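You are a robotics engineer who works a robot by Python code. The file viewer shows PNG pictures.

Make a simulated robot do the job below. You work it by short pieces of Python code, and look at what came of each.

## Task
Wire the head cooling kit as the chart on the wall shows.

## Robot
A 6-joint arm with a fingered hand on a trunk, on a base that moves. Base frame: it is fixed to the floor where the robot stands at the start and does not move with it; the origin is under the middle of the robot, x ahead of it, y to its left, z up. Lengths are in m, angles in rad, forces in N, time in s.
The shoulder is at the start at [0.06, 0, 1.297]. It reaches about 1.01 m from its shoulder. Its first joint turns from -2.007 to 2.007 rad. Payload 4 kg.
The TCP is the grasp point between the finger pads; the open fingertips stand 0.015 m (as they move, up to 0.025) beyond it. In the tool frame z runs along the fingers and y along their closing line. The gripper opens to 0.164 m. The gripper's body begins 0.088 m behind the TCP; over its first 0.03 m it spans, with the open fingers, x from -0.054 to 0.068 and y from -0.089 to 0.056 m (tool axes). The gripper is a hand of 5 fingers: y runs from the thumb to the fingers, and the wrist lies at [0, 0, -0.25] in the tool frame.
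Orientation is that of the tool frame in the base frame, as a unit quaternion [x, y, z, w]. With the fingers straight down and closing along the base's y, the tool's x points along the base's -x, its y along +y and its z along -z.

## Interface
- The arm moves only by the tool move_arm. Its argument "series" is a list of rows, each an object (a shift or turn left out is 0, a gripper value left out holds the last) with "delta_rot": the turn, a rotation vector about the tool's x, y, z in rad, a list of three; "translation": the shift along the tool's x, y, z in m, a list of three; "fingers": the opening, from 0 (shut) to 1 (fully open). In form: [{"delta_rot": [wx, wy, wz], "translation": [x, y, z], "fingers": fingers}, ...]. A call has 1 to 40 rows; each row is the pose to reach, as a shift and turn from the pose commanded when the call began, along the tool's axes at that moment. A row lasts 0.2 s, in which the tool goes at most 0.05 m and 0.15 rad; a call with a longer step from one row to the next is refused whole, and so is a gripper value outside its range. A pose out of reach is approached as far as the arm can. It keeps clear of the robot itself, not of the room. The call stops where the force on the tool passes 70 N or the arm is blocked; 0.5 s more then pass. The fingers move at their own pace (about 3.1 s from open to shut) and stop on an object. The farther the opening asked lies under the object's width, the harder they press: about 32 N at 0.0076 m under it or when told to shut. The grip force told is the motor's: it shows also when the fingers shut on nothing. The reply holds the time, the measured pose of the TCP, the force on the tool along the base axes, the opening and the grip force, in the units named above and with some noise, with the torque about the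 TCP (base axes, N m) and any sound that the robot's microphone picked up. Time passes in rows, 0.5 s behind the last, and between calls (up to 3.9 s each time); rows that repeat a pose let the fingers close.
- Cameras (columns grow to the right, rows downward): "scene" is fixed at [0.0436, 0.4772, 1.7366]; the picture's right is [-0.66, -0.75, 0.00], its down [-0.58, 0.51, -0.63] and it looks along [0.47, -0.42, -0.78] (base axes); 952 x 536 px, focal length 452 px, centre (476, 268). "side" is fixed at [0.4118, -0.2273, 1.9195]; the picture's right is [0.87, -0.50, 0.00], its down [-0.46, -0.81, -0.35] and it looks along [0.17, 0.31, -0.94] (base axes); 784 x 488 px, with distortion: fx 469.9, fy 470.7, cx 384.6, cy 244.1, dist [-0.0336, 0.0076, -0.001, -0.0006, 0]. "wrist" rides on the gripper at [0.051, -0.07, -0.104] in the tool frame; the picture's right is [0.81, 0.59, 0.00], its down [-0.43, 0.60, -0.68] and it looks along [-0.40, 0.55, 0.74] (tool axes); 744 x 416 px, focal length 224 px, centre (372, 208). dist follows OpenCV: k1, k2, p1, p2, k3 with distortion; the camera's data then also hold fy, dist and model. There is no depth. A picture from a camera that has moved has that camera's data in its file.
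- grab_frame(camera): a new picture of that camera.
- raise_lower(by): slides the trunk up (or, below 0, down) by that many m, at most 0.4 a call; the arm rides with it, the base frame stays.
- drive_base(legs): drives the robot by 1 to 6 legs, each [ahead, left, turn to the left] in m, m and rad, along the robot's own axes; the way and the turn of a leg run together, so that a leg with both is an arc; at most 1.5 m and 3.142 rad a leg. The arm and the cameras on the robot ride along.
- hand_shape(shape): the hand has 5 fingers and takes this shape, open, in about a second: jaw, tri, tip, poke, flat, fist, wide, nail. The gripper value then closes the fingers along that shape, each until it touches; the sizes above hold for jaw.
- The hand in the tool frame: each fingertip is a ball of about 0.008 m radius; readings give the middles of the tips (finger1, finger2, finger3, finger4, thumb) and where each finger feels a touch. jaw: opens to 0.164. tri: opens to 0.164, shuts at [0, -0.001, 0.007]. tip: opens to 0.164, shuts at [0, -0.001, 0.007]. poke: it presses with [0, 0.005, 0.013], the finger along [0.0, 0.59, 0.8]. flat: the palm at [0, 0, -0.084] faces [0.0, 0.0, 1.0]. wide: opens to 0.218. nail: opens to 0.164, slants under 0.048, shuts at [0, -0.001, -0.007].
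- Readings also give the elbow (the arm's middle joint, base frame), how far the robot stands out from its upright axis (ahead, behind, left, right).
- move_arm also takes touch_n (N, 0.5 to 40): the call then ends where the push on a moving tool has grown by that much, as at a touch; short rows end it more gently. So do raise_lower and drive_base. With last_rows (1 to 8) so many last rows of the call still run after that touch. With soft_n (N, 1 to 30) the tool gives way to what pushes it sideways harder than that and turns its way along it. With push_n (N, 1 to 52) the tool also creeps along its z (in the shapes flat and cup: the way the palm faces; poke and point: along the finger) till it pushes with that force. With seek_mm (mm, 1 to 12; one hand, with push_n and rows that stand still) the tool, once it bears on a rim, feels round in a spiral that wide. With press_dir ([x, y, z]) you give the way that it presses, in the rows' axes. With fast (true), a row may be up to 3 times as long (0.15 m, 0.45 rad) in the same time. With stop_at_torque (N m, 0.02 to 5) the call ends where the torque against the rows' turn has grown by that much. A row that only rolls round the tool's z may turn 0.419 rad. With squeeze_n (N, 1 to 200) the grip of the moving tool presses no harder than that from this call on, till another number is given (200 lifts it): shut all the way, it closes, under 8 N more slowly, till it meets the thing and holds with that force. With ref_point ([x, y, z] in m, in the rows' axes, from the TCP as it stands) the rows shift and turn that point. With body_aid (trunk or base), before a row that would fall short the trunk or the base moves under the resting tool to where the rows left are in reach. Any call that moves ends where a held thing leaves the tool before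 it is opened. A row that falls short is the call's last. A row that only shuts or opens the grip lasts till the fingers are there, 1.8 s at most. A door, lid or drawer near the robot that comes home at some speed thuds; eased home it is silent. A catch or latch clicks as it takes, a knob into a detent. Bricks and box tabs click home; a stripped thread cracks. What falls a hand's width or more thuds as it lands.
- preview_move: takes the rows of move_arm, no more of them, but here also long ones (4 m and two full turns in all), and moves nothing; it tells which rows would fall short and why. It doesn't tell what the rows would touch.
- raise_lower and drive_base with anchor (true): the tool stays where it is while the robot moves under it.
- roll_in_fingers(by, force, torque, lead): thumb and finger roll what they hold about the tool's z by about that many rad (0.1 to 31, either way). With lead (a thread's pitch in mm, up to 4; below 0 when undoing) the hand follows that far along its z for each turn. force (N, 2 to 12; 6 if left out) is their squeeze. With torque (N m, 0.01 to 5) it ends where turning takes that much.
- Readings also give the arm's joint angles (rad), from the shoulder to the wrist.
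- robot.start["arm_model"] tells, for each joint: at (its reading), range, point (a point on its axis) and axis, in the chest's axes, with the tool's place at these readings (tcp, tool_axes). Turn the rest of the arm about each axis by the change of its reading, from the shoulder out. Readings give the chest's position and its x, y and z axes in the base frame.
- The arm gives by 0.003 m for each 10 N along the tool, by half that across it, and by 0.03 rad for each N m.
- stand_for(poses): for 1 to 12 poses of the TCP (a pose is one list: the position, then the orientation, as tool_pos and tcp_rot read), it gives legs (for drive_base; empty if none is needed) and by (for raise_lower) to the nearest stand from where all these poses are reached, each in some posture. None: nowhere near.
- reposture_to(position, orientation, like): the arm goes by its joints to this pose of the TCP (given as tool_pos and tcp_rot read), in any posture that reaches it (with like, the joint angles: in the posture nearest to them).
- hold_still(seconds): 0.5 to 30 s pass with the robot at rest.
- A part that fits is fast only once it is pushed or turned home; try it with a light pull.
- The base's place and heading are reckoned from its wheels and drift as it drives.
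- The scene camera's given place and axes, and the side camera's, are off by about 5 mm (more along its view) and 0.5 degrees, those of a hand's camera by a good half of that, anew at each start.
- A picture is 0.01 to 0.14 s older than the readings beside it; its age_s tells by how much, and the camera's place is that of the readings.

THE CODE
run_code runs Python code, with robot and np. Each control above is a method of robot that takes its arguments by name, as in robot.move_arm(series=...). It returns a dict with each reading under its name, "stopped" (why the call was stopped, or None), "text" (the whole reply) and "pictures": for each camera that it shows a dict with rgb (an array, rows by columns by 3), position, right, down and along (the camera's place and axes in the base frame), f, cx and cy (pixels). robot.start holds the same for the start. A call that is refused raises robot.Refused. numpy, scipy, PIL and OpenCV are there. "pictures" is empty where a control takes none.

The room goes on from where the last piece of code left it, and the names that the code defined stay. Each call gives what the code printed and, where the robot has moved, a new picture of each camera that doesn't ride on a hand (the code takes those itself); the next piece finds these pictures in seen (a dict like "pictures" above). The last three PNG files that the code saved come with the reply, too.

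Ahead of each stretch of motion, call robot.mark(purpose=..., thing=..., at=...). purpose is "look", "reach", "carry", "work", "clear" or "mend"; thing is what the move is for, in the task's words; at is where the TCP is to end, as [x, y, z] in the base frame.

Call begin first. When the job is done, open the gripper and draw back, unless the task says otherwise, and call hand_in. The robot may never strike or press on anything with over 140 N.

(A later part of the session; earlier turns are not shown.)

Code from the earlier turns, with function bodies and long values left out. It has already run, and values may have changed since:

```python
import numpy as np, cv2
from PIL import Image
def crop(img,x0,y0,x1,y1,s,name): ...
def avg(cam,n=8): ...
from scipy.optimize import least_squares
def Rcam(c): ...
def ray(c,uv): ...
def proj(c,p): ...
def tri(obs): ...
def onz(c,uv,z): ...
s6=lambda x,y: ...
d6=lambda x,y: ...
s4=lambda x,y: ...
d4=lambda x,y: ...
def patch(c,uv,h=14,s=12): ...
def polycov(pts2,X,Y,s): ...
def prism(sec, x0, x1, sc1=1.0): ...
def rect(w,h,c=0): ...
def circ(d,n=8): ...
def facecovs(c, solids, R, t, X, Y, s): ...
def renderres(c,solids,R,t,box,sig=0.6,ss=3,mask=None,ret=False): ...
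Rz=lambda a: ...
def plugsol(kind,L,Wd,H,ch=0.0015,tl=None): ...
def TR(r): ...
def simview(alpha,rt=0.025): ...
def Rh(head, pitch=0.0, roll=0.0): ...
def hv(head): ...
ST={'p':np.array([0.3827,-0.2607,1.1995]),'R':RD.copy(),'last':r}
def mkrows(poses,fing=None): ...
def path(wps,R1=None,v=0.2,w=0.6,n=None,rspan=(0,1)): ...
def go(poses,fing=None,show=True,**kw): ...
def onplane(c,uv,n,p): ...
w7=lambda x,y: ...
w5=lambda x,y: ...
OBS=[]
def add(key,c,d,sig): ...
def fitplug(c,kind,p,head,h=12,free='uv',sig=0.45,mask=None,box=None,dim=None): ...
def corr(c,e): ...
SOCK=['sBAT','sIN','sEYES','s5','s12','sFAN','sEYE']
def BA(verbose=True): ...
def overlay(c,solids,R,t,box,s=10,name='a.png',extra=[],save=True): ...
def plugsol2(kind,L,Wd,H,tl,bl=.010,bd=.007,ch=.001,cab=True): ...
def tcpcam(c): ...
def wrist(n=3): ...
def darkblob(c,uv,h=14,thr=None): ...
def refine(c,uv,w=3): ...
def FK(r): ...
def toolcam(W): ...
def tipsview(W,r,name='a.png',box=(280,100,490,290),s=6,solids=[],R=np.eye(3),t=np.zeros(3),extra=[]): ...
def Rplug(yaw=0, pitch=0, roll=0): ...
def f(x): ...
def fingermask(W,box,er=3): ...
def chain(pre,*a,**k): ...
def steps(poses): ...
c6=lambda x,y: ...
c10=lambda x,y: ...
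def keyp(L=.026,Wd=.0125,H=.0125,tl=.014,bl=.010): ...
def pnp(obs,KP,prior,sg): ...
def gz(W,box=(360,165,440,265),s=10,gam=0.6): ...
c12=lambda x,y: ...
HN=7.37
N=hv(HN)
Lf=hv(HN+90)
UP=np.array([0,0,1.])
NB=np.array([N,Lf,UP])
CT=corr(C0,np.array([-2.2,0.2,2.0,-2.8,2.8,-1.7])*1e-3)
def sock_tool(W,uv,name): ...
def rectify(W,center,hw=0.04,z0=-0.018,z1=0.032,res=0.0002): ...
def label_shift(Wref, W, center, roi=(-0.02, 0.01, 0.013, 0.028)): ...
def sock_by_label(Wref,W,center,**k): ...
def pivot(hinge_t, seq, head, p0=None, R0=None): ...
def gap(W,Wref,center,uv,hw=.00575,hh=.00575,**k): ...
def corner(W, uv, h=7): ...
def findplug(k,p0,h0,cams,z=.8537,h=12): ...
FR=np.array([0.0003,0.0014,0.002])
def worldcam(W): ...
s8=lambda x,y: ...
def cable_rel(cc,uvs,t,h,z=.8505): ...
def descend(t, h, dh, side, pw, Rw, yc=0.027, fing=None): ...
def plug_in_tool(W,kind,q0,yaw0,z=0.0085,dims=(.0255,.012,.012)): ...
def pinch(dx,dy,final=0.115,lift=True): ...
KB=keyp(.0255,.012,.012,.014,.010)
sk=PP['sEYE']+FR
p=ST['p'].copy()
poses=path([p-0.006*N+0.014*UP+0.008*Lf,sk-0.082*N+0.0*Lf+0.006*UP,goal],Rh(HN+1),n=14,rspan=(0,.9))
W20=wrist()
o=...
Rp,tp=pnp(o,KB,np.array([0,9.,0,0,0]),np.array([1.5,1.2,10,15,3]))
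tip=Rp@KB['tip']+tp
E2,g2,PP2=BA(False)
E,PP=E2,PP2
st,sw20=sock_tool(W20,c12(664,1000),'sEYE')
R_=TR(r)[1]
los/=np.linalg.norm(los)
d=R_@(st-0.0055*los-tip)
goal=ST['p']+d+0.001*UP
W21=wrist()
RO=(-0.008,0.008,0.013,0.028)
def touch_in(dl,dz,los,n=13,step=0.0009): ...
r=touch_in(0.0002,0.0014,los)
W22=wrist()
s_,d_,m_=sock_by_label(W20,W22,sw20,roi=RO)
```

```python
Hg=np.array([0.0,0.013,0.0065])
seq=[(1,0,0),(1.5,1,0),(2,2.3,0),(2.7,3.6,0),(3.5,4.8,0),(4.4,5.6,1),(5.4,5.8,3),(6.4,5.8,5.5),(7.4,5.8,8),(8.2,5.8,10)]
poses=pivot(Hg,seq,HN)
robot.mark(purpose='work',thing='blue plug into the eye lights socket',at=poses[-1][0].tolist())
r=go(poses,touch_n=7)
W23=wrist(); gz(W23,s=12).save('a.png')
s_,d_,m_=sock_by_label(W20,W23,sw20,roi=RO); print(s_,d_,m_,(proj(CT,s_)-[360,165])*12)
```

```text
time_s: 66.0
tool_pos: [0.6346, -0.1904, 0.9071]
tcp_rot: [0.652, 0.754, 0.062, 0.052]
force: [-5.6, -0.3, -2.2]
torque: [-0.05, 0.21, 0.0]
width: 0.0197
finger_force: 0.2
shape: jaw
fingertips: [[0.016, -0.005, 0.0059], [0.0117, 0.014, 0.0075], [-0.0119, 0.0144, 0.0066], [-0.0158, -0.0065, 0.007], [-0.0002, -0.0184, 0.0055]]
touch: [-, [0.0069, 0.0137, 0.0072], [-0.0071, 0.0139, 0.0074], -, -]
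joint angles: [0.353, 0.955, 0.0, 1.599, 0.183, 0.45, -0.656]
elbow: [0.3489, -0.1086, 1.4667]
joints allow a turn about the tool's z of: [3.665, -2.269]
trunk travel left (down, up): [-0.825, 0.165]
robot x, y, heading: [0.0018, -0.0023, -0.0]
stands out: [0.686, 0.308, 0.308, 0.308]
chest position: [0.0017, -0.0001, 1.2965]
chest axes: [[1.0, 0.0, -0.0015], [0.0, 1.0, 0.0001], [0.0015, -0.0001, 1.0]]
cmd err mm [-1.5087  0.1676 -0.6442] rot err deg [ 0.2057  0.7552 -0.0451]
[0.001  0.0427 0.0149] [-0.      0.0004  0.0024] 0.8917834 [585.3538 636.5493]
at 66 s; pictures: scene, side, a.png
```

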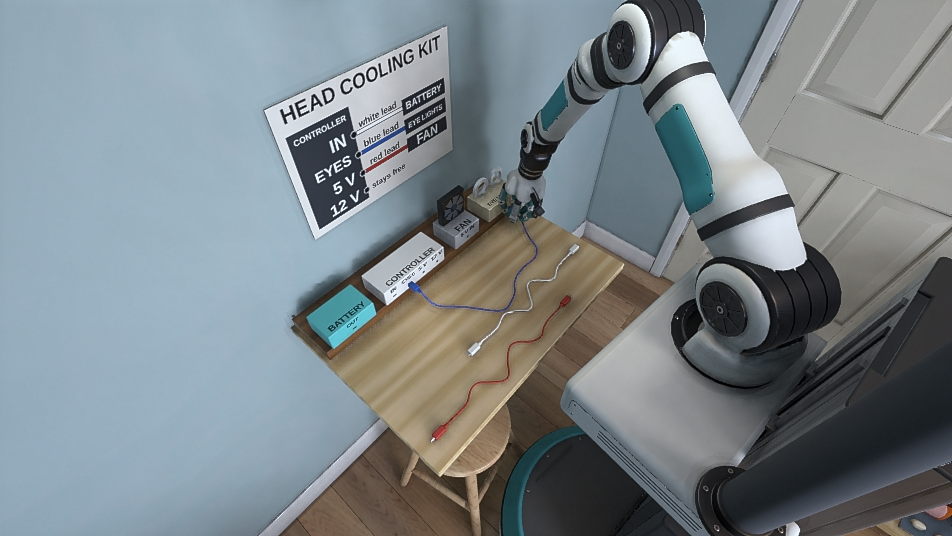

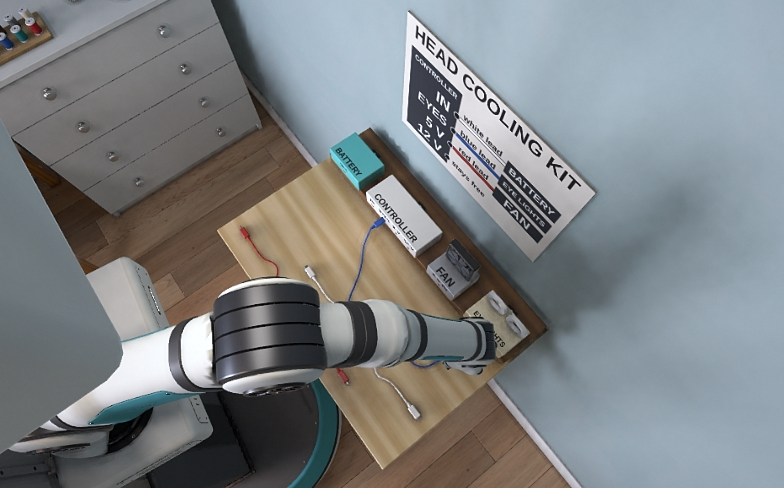

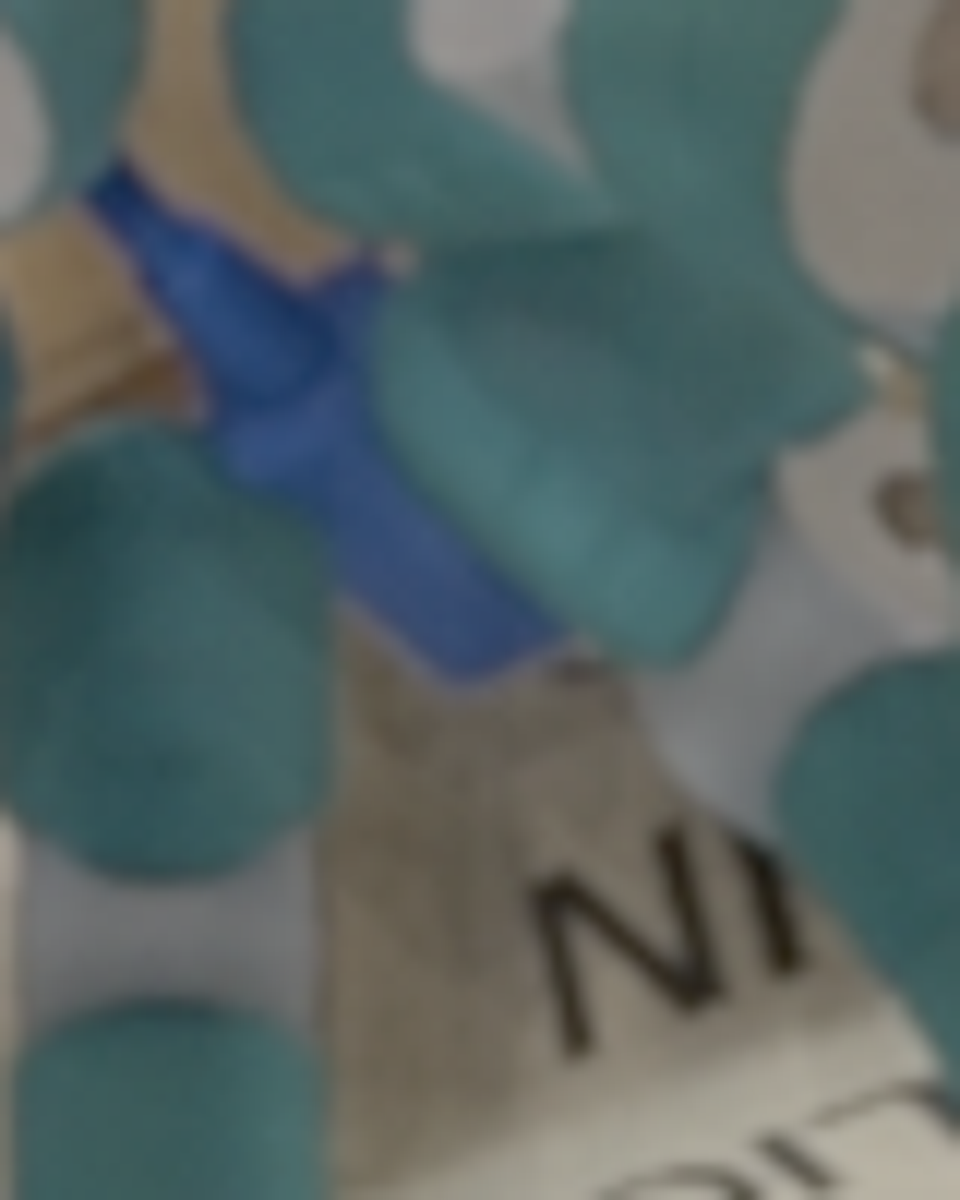

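```python
gap(W23,W20,sw20,c12(460,692),roi=RO)
Hg=np.array([0.0,0.011,0.006])
seq=[(1.2,-.2,1.5),(2.8,-.4,3),(4.6,-.5,4.5),(6.6,-.6,6),(8.6,-.7,7),(10.6,-.7,8),(12.6,-.7,8),(14.6,-.7,8),(16.6,-.7,8),(18.5,-.7,8)]
poses=pivot(Hg,seq,HN)
robot.mark(purpose='work',thing='blue plug into the eye lights socket',at=(poses[-1][0]-0.009*N).tolist())
r=go(poses)
W24=wrist(); gz(W24,s=12).save('a.png')
Image.fromarray(np.vstack([rectify(W,sw20) for W in (W23,W24)])).resize((800,1000)).save('b.png')
```

```text
by top height: gap 7.9 left -5.7 | by side: gap 7.8 up 5.6  (match 0.89)
time_s: 68.5
tool_pos: [0.6462, -0.1884, 0.904]
tcp_rot: [0.647, 0.748, 0.114, 0.097]
force: [-20.2, -2.6, -0.3]
torque: [-0.06, 0.24, -0.02]
width: 0.0187
finger_force: 0.0
shape: jaw
fingertips: [[0.016, -0.005, 0.0059], [0.0125, 0.0094, 0.0049], [-0.0123, 0.0089, 0.0044], [-0.0158, -0.0065, 0.007], [0.0001, -0.0186, 0.007]]
touch: [-, [0.0069, 0.0093, 0.0047], [-0.0071, 0.0083, 0.0062], -, -]
joint angles: [0.37, 0.949, 0.0, 1.656, 0.51, 0.311, -0.983]
elbow: [0.3456, -0.1102, 1.473]
joints allow a turn about the tool's z of: [4.014, -1.92]
trunk travel left (down, up): [-0.825, 0.165]
robot x, y, heading: [0.0017, -0.0023, -0.0]
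stands out: [0.69, 0.308, 0.308, 0.308]
chest position: [-0.001, -0.0014, 1.2963]
chest axes: [[1.0, -0.0002, 0.0003], [0.0002, 1.0, 0.0003], [-0.0003, -0.0003, 1.0]]
heard: snap
cmd err mm [-7.8185 -0.149  -1.3528] rot err deg [ 0.3284  0.8417 -0.0193]
at 68 s; pictures: scene, side, a.png, b.png
```

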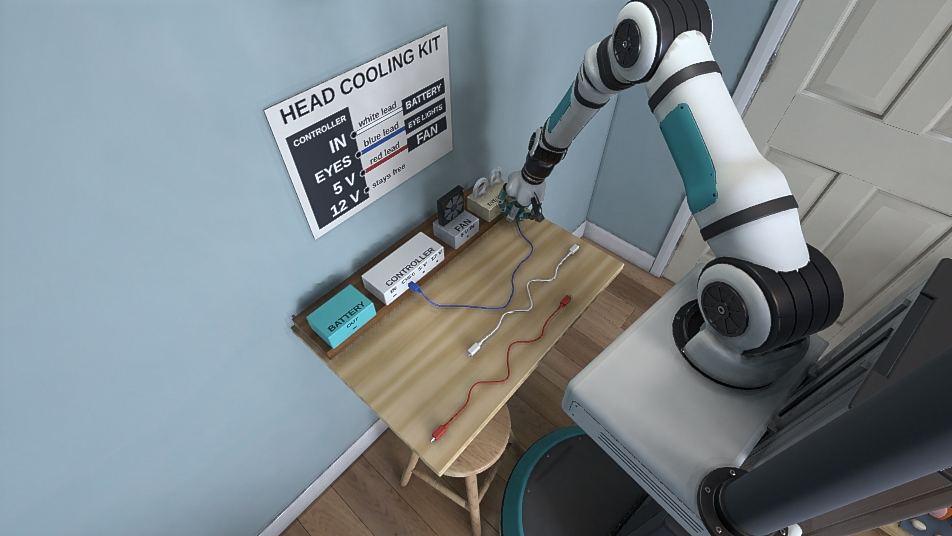

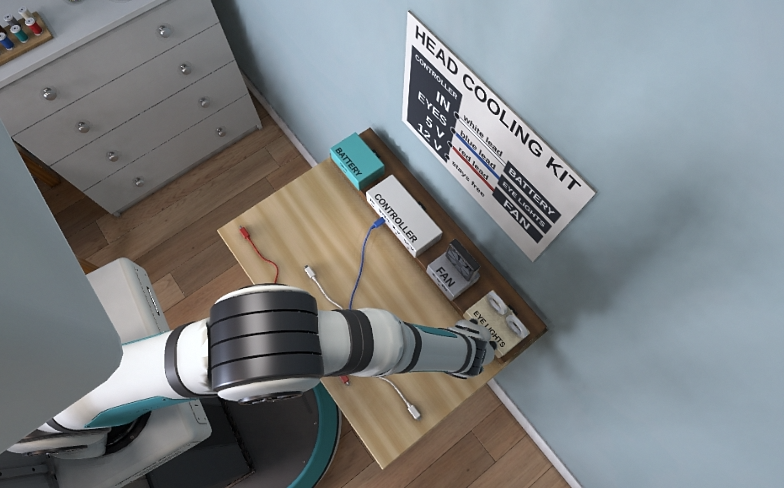

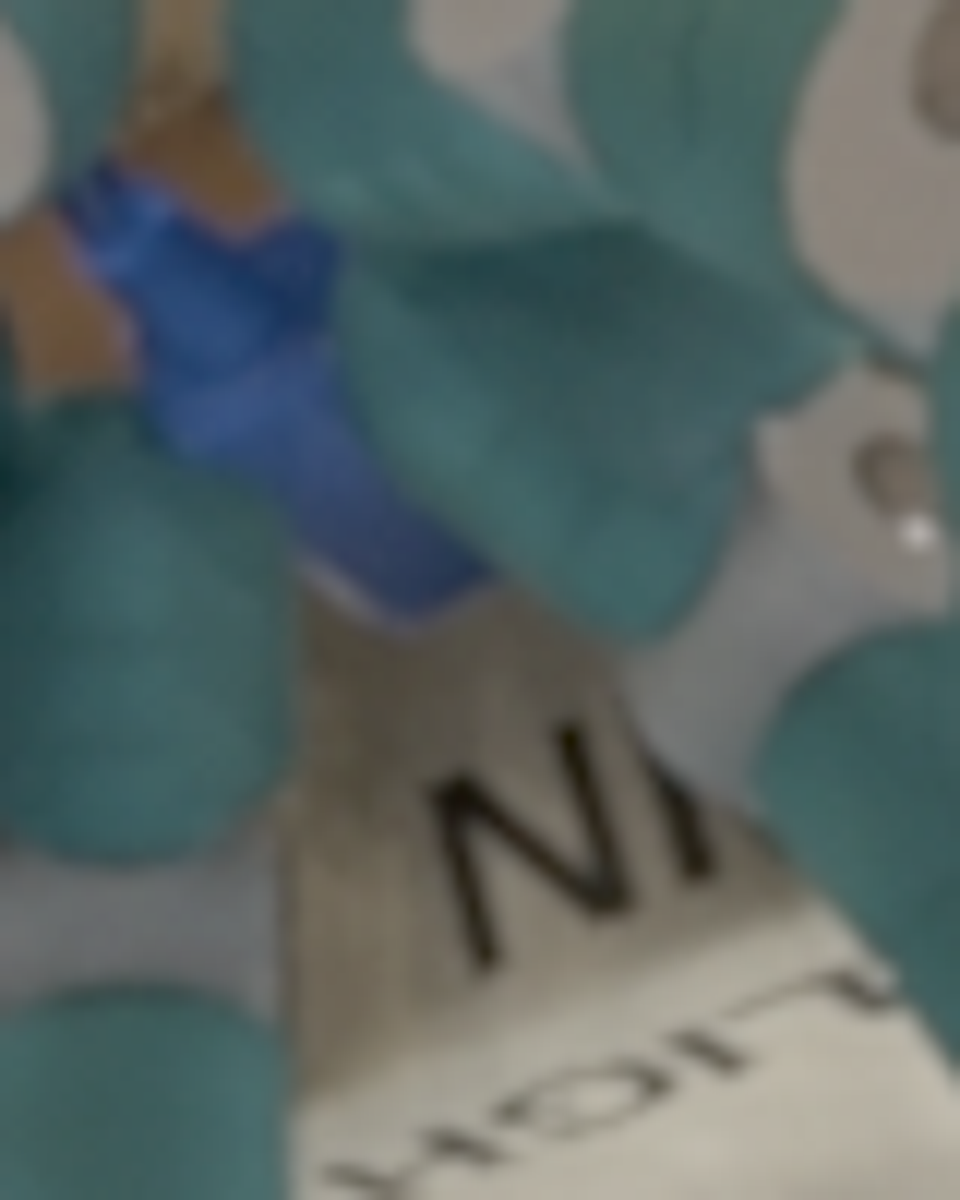

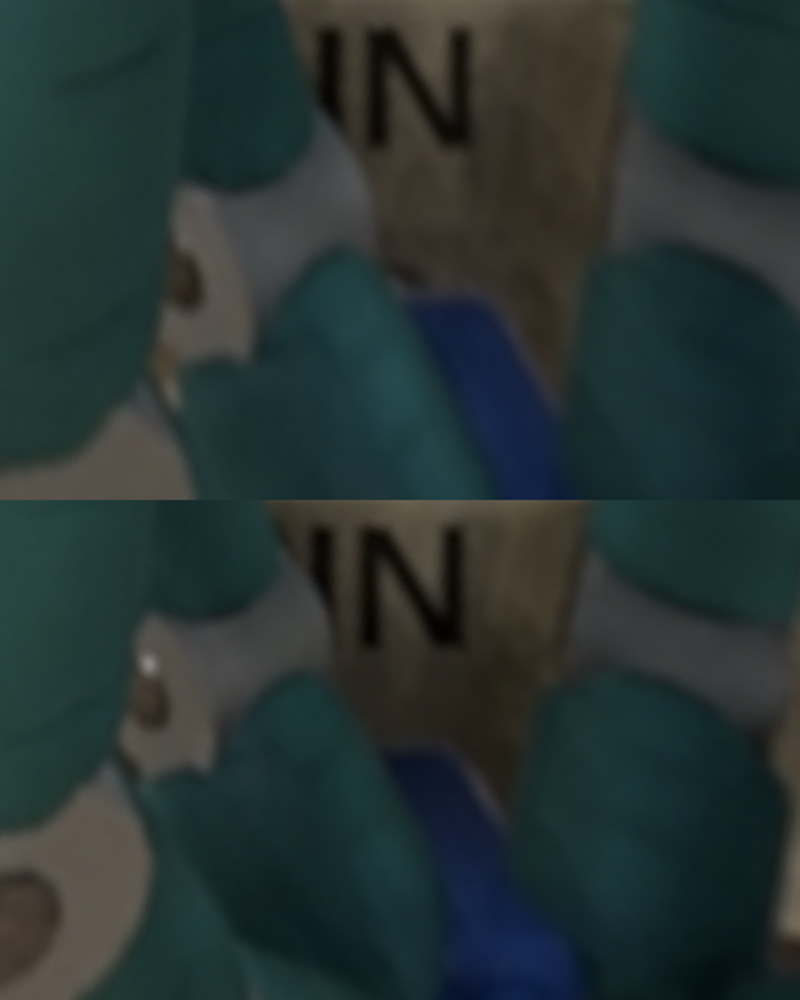

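```python
RO2=(-0.010,0.004,0.013,0.028)
gap(W24,W20,sw20,c12(402,633),roi=RO2)
poses=pivot(Hg,[(-4,0,0),(-9,0,0),(-13.5,0,0),(-17,0,0),(-19,0,0),(-19,0,0),(-19,0,0)],HN)
robot.mark(purpose='work',thing='light pull on the blue plug in the eye lights',at=poses[-1][0].tolist())
r=go(poses)
W25=wrist(); gz(W25,s=12).save('a.png')
print(label_shift(W24,W25,sw20,roi=RO2),label_shift(W24,W25,sw20,roi=(-0.009,-0.001,0.002,0.010)))
cS=corr(seen['scene'],E['S'])
wR,hwR=findplug('white',PP['whiteR'],-82,[cS,corr(seen['side'],E['D'])])
```

```text
by top height: gap 1.3 left -5.7 | by side: gap 1.3 up 5.7  (match 0.96)
time_s: 70.4
tool_pos: [0.6346, -0.1892, 0.9053]
tcp_rot: [0.647, 0.747, 0.117, 0.101]
force: [-3.1, 0.4, -1.6]
mean force: [-3.77, 0.41, -1.97]
torque: [-0.01, 0.13, -0.01]
width: 0.0187
finger_force: 0.2
shape: jaw
fingertips: [[0.016, -0.005, 0.0059], [0.011, 0.0198, 0.0094], [-0.0107, 0.0194, 0.0085], [-0.0158, -0.0065, 0.007], [0.0001, -0.0186, 0.007]]
touch: [-, [0.0083, 0.0187, 0.0089], [-0.0058, 0.0194, 0.0089], -, -]
joint angles: [0.384, 0.925, 0.0, 1.709, 0.588, 0.281, -1.077]
elbow: [0.344, -0.1135, 1.4792]
joints allow a turn about the tool's z of: [4.014, -1.92]
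trunk travel left (down, up): [-0.825, 0.165]
robot x, y, heading: [0.0018, -0.0023, -0.0]
stands out: [0.683, 0.308, 0.308, 0.308]
chest position: [0.0022, -0.0008, 1.2968]
chest axes: [[1.0, 0.0, -0.0017], [0.0, 1.0, 0.0], [0.0017, 0.0, 1.0]]
cmd err mm [-0.5755  1.4883 -0.0528] rot err deg [ 0.3029  0.2653 -0.1108]
(array([ 0.0002, -0.0016, -0.0014]), np.float32(0.9781889)) (array([ 0.0002, -0.0012, -0.0008]), np.float32(0.94839007))
white [ 0.4728 -0.2442  0.8537] head -82.47460893959001 from face 0.21201940433750976
at 70 s; pictures: scene, side, a.png, b.png
```

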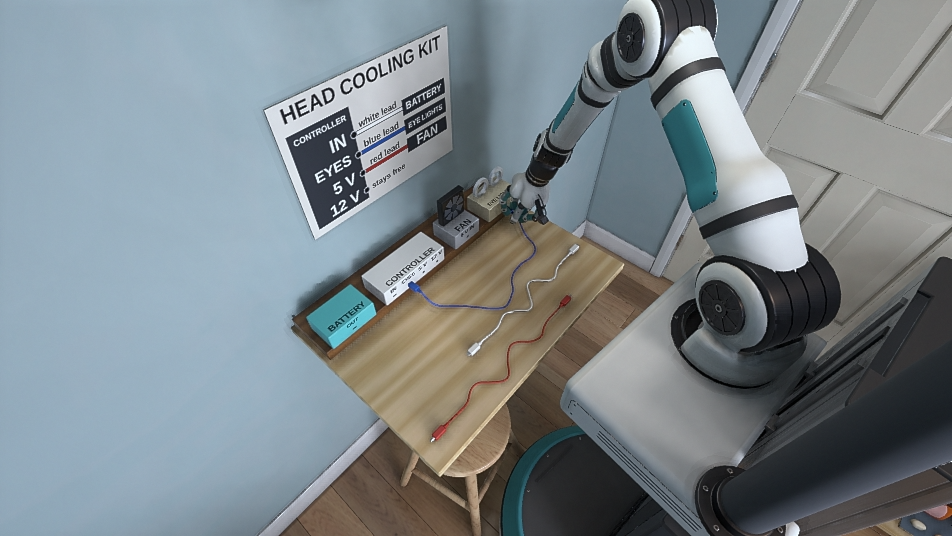

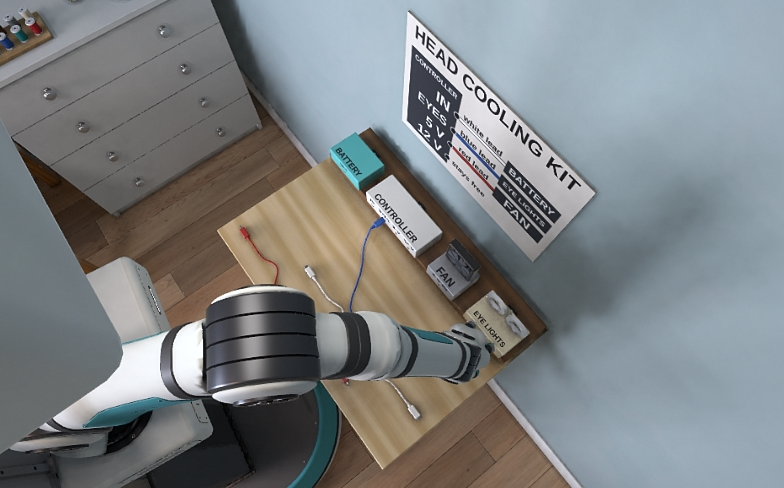

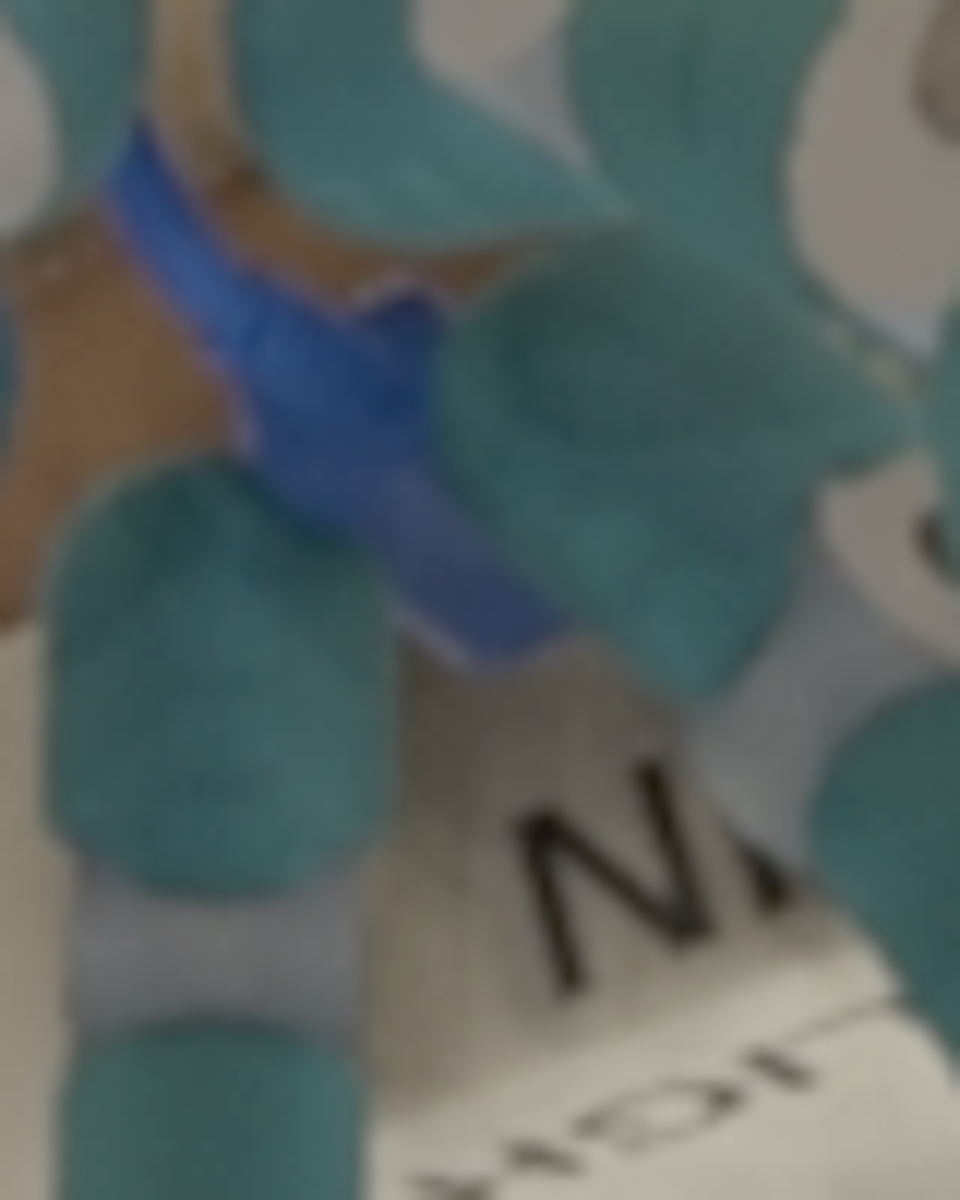

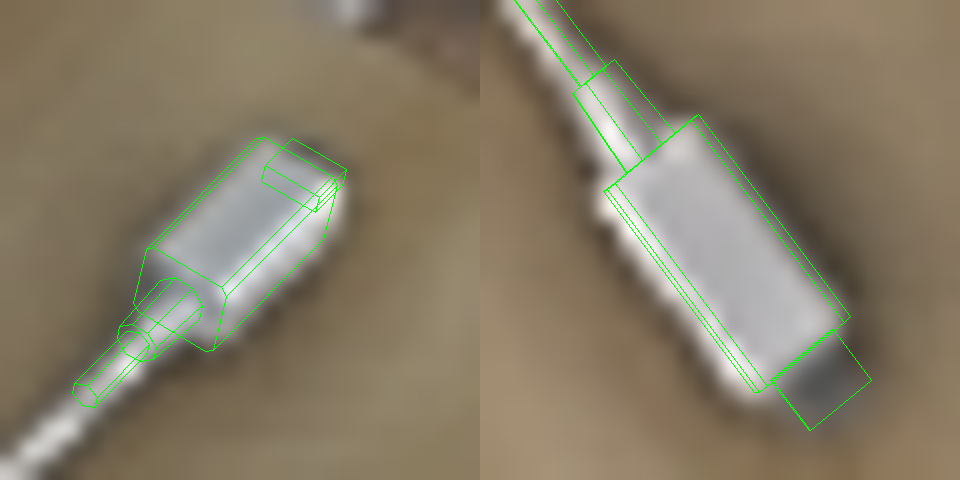

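```python
poses=pivot(Hg,[(-2.5,0,0),(-4.5,0,0),(-4.5,0,0),(-4.5,0,0)],HN)
r=go(poses)
W26=wrist(); gz(W26,s=12).save('a.png')
print(label_shift(W24,W26,sw20,roi=(-0.010,0.002,0.013,0.028)),label_shift(W24,W26,sw20,roi=(-0.009,-0.001,0.002,0.010)))
```

```text
time_s: 71.7
tool_pos: [0.6343, -0.1894, 0.9051]
tcp_rot: [0.646, 0.747, 0.117, 0.104]
force: [8.4, 3.2, -3.2]
mean force: [6.83, 2.25, -2.76]
torque: [0.0, 0.16, 0.02]
width: 0.0187
finger_force: 0.1
shape: jaw
fingertips: [[0.016, -0.005, 0.0059], [0.0121, 0.0179, 0.0081], [-0.0106, 0.0186, 0.0089], [-0.0158, -0.0065, 0.007], [0.0001, -0.0186, 0.007]]
touch: [-, [0.0069, 0.0191, 0.009], [-0.0068, 0.018, 0.009], -, -]
joint angles: [0.386, 0.92, 0.0, 1.719, 0.613, 0.272, -1.105]
elbow: [0.3435, -0.1133, 1.4804]
joints allow a turn about the tool's z of: [4.014, -1.92]
trunk travel left (down, up): [-0.825, 0.165]
robot x, y, heading: [0.0019, -0.0023, -0.0]
stands out: [0.682, 0.308, 0.308, 0.308]
chest position: [0.0038, 0.0005, 1.2958]
chest axes: [[1.0, 0.0001, -0.0029], [-0.0001, 1.0, -0.0002], [0.0029, 0.0002, 1.0]]
cmd err mm [ 3.5873  1.8655 -0.2528] rot err deg [ 0.0691 -0.005  -0.0653]
(array([ 0.0001, -0.0006, -0.0004]), np.float32(0.97357565)) (array([ 0.0001, -0.001 , -0.    ]), np.float32(0.8704708))
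at 72 s; pictures: scene, side, a.png
```

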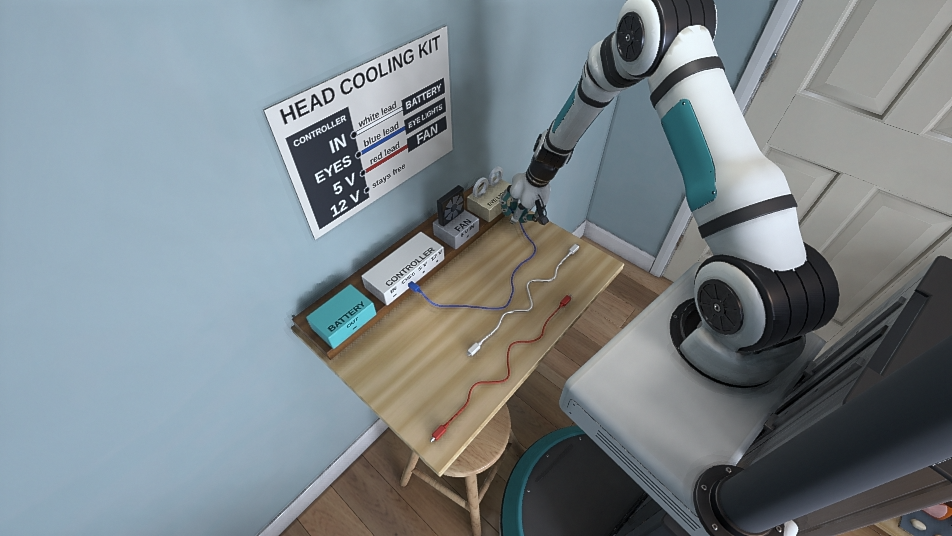

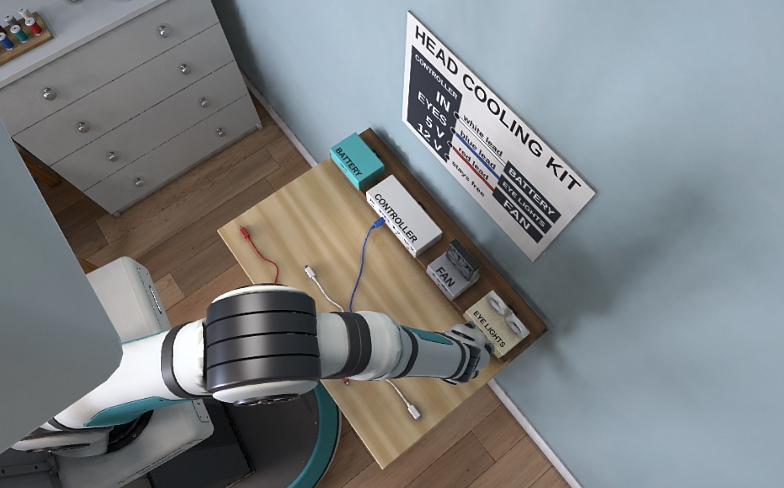

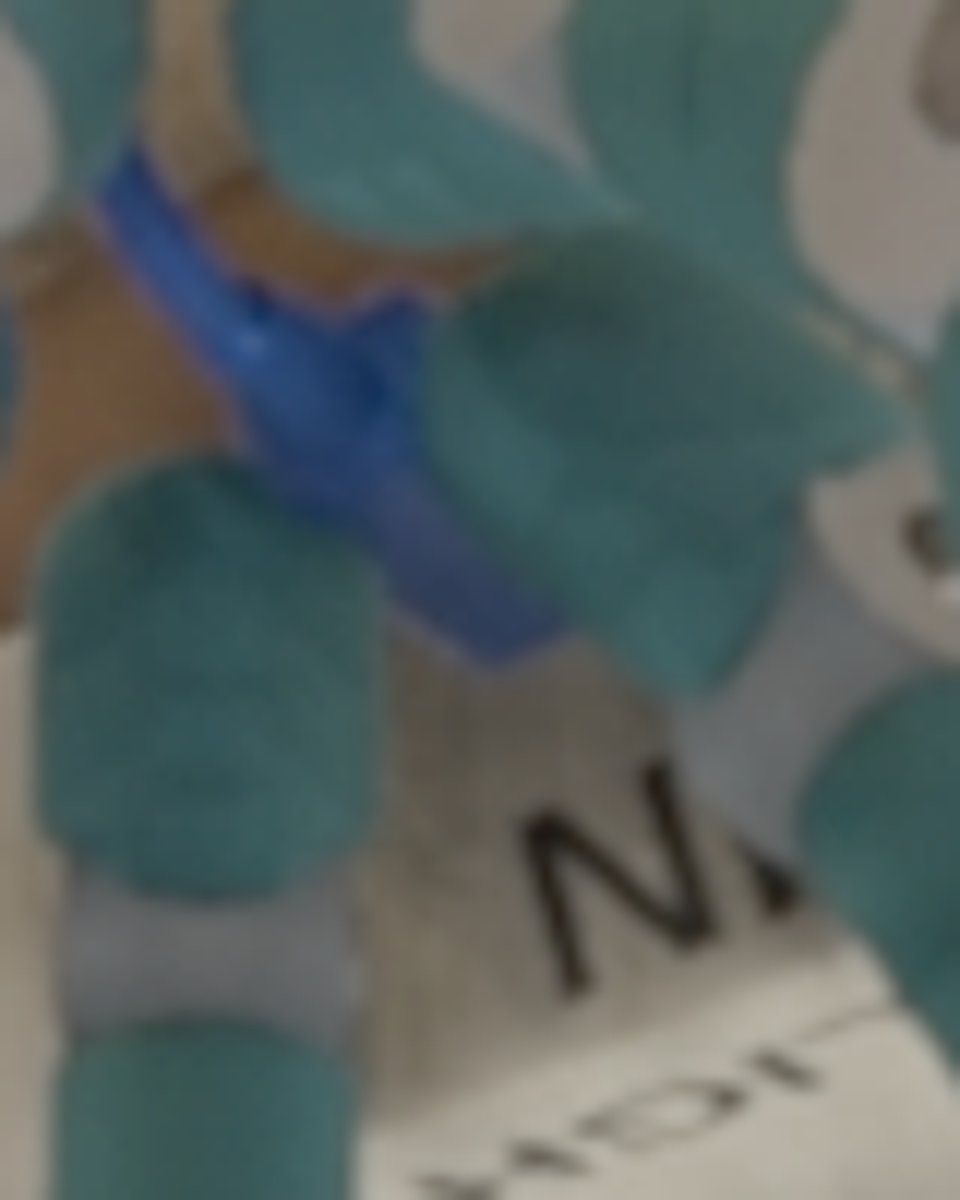

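```python
def release(thing):
    p=ST['p'].copy(); R=ST['R']; up1=p-0.012*N+0.028*UP
    robot.mark(purpose='clear',thing=thing,at=up1.tolist())
    r=go([(p,R),(p-0.001*N+0.004*UP,R),(p-0.005*N+0.014*UP,R),(up1,R)],0.28,show=False); print(r['stopped'],r.get('heard'),r['force']); return up1
up1=release('blue plug in the eye lights')
hover=wR-0.0275*hv(hwR+4)+FR; hover[2]=0.865+0.022
robot.mark(purpose='reach',thing='white lead, right plug',at=hover.tolist())
poses=path([np.array([0.55,-0.205,0.942]),hover+[0.012,0,0.02],hover],Rh(hwR+4),n=16); print(steps(poses))
r=go(poses,0.34)
W27=wrist(); cc,pw,Rw=worldcam(W27); tipsview(W27,r)
t,h=findplug('white',wR,hwR,[cc],h=24)
print('in tool',Rw.T@(t-pw),'tool-cam',TR(r)[0]-pw)
crop(avg('scene',3)['rgb'],370,150,600,330,6,'c.png')
```

```text
None None [0.4, 0.3, -0.4]
(np.float64(0.015577777362653197), np.float64(0.12846390026441915))
time_s: 77.4
tool_pos: [0.4684, -0.2161, 0.8862]
tcp_rot: [0.995, 0.1, 0.001, -0.003]
force: [-0.8, -0.1, -0.6]
torque: [-0.02, -0.02, 0.01]
width: 0.0548
finger_force: 0.1
shape: jaw
fingertips: [[0.034, -0.0114, 0.0059], [0.021, 0.0294, 0.0076], [-0.0208, 0.0287, 0.0071], [-0.0344, -0.0106, 0.0064], [0.0006, -0.0355, 0.0075]]
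joint angles: [0.492, 0.834, 0.0, 1.963, 0.019, 0.342, 0.859]
elbow: [0.3156, -0.1367, 1.5046]
joints allow a turn about the tool's z of: [2.094, -3.84]
trunk travel left (down, up): [-0.825, 0.165]
robot x, y, heading: [0.0018, -0.0023, -0.0]
stands out: [0.538, 0.308, 0.308, 0.308]
chest position: [0.0018, -0.0002, 1.2973]
chest axes: [[1.0, 0.0, -0.0015], [0.0, 1.0, 0.0001], [0.0015, -0.0001, 1.0]]
cmd err mm [ 0.7881 -0.2874 -0.8   ] rot err deg [ 0.3535 -0.0795 -0.0472]
white [ 0.4732 -0.2438  0.8537] head -82.30869189471333 from face 0.21156762017551556
in tool [-0.0012  0.0292  0.0323] tool-cam [-0.0001 -0.0009  0.    ]
at 77 s; pictures: scene, side, a.png, b.png, c.png
```

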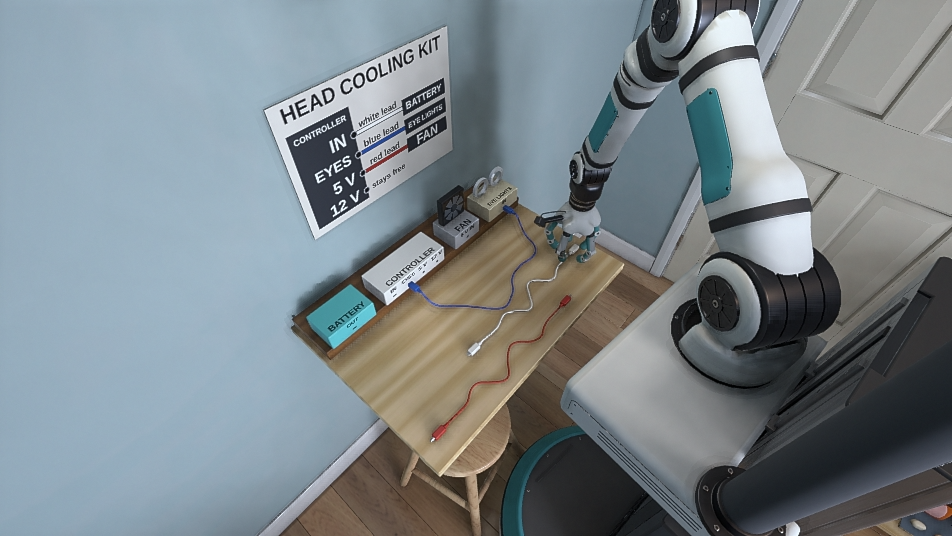

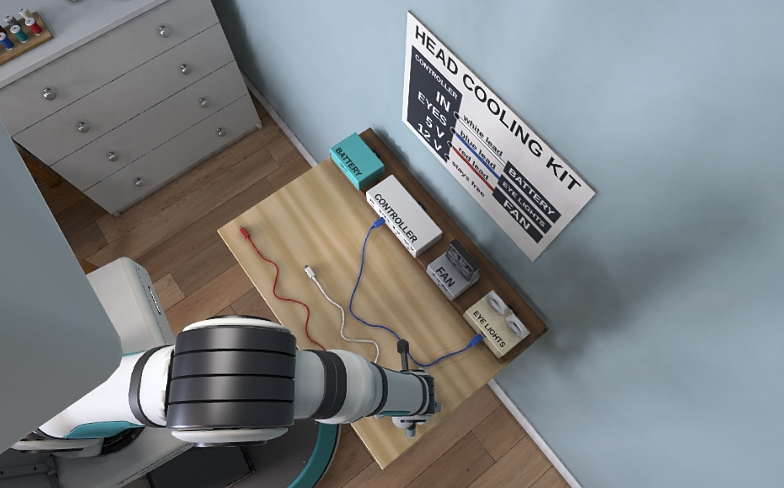

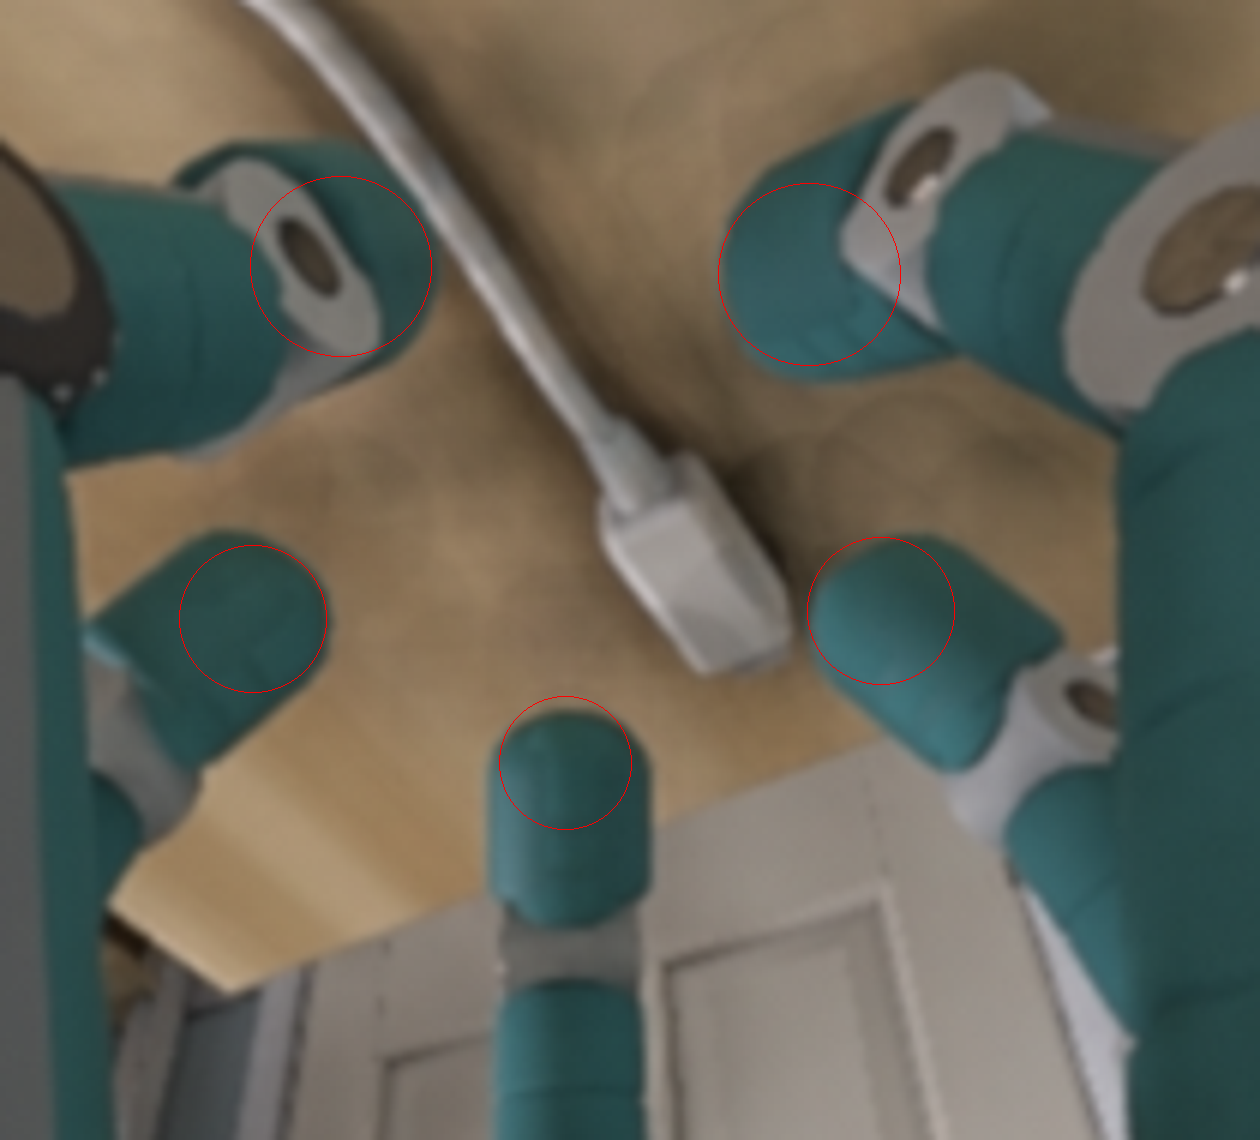

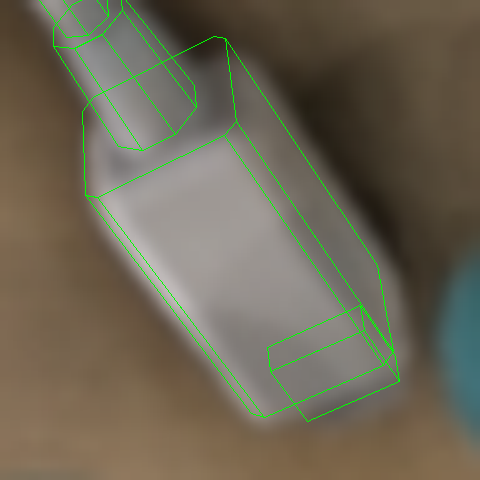

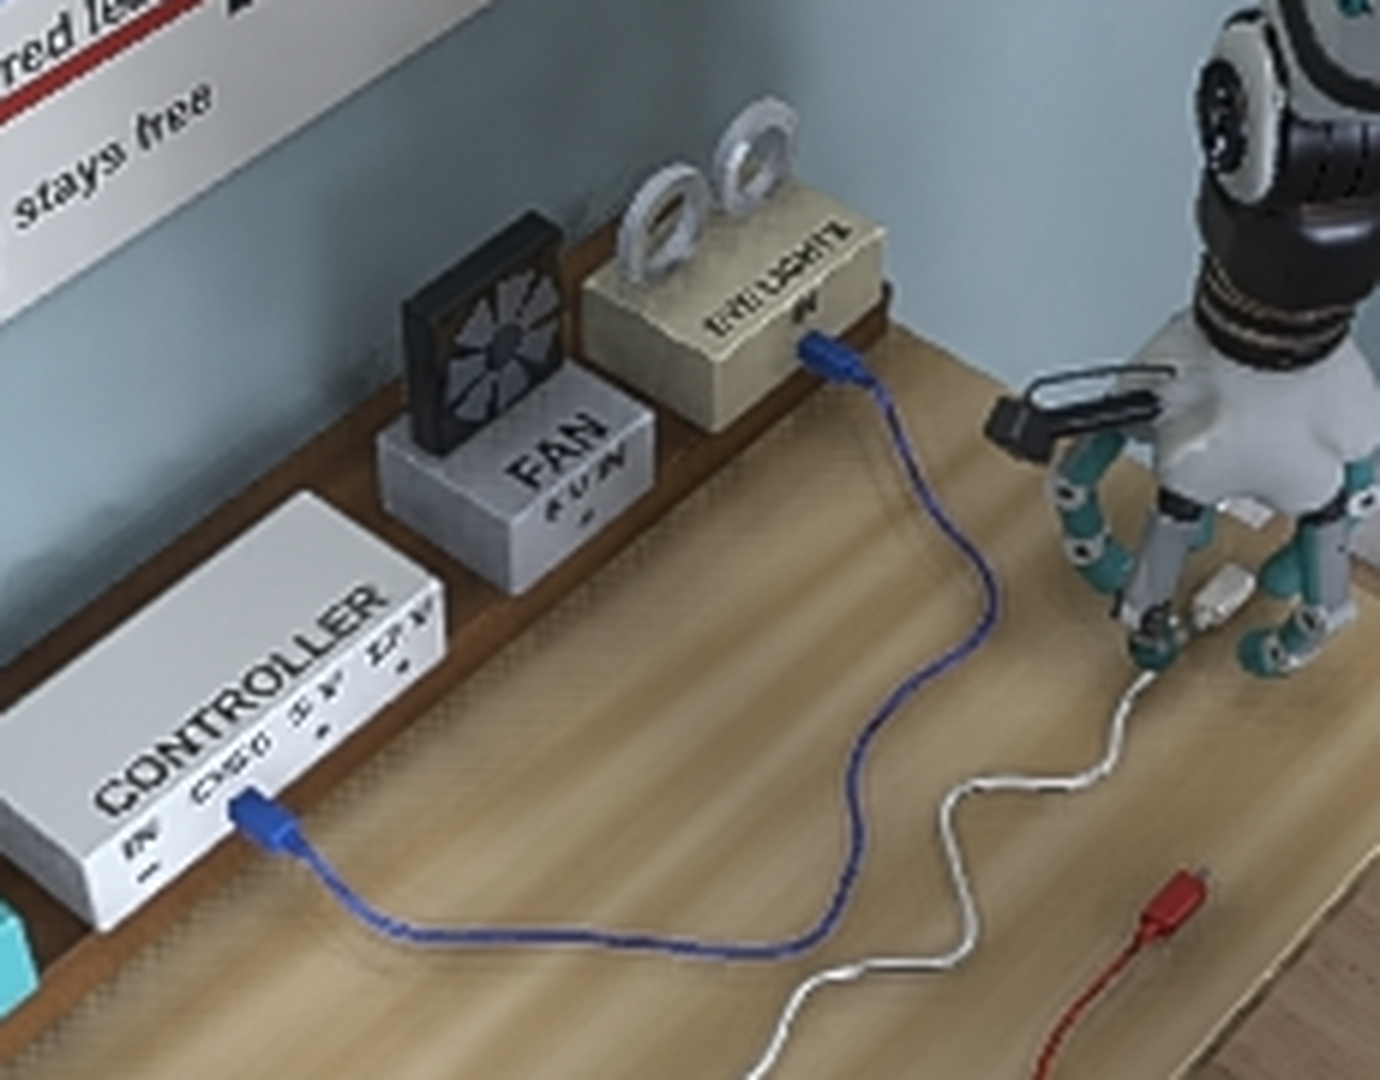

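```python
poses,T=descend(t,h,4,-0.001,pw,Rw,yc=0.0295)
robot.mark(purpose='reach',thing='white lead, right plug',at=T.tolist())
r=go(poses,touch_n=2.0)
W28=wrist(); u=plug_in_tool(W28,'white',np.array([0.001,.028,.0087]),-4,z=.0087,dims=(.026,.013,.0125)); tipsview(W28,r,solids=u[1],R=u[2],t=u[3])
c=toolcam(W28); box=u[4]; m=fingermask(W28,box)
def un(x): return c,plugsol2('white',*(np.array([26,13,12.5,6.5,10,7])+x[:6])*1e-3,cab=True),Rplug(-4+2*x[6]),np.r_[u[3][:2]+x[7:9]*1e-3,.015-(12.5+x[2])*.5e-3],box
rr=least_squares(lambda x:renderres(*un(x),sig=0.6,mask=m),np.zeros(9),loss='soft_l1',f_scale=8,max_nfev=25)
print(np.array([26,13,12.5,6.5,10,7])+rr.x[:6],-4+2*rr.x[6],un(rr.x)[3]); overlay(*un(rr.x),s=18,name='b.png')
```

```text
time_s: 79.4
tool_pos: [0.4656, -0.215, 0.8669]
tcp_rot: [0.995, 0.101, 0.001, -0.003]
force: [0.3, -1.0, 1.5]
torque: [0.01, -0.02, 0.02]
width: 0.056
finger_force: 0.0
shape: jaw
fingertips: [[0.034, -0.0114, 0.0059], [0.021, 0.0294, 0.0076], [-0.0208, 0.0287, 0.0071], [-0.0344, -0.0106, 0.0064], [0.0003, -0.0353, 0.0056]]
joint angles: [0.49, 0.883, 0.0, 1.948, 0.021, 0.311, 0.857]
elbow: [0.3212, -0.1413, 1.4911]
joints allow a turn about the tool's z of: [2.094, -3.84]
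trunk travel left (down, up): [-0.825, 0.165]
robot x, y, heading: [0.0018, -0.0023, -0.0]
stands out: [0.537, 0.308, 0.308, 0.308]
chest position: [0.0017, -0.0002, 1.2973]
chest axes: [[1.0, 0.0, -0.0015], [0.0, 1.0, 0.0002], [0.0015, -0.0002, 1.0]]
stopped in row 7: the force on the tool changed by as much as was asked; the commanded pose now lies on the row's line, as far along as the tool got
cmd err mm [-0.4005  0.5864  8.6889] rot err deg [ 0.3537 -0.0788 -0.1651]
plug in tool [0.0015 0.0284 0.0087] yaw -4.1955235080980335
[28.0672 13.6631 10.5724  7.224   4.618  10.5831] -4.334367875942053 [0.0009 0.0293 0.0097]
at 80 s; pictures: scene, side, a.png, b.png
```

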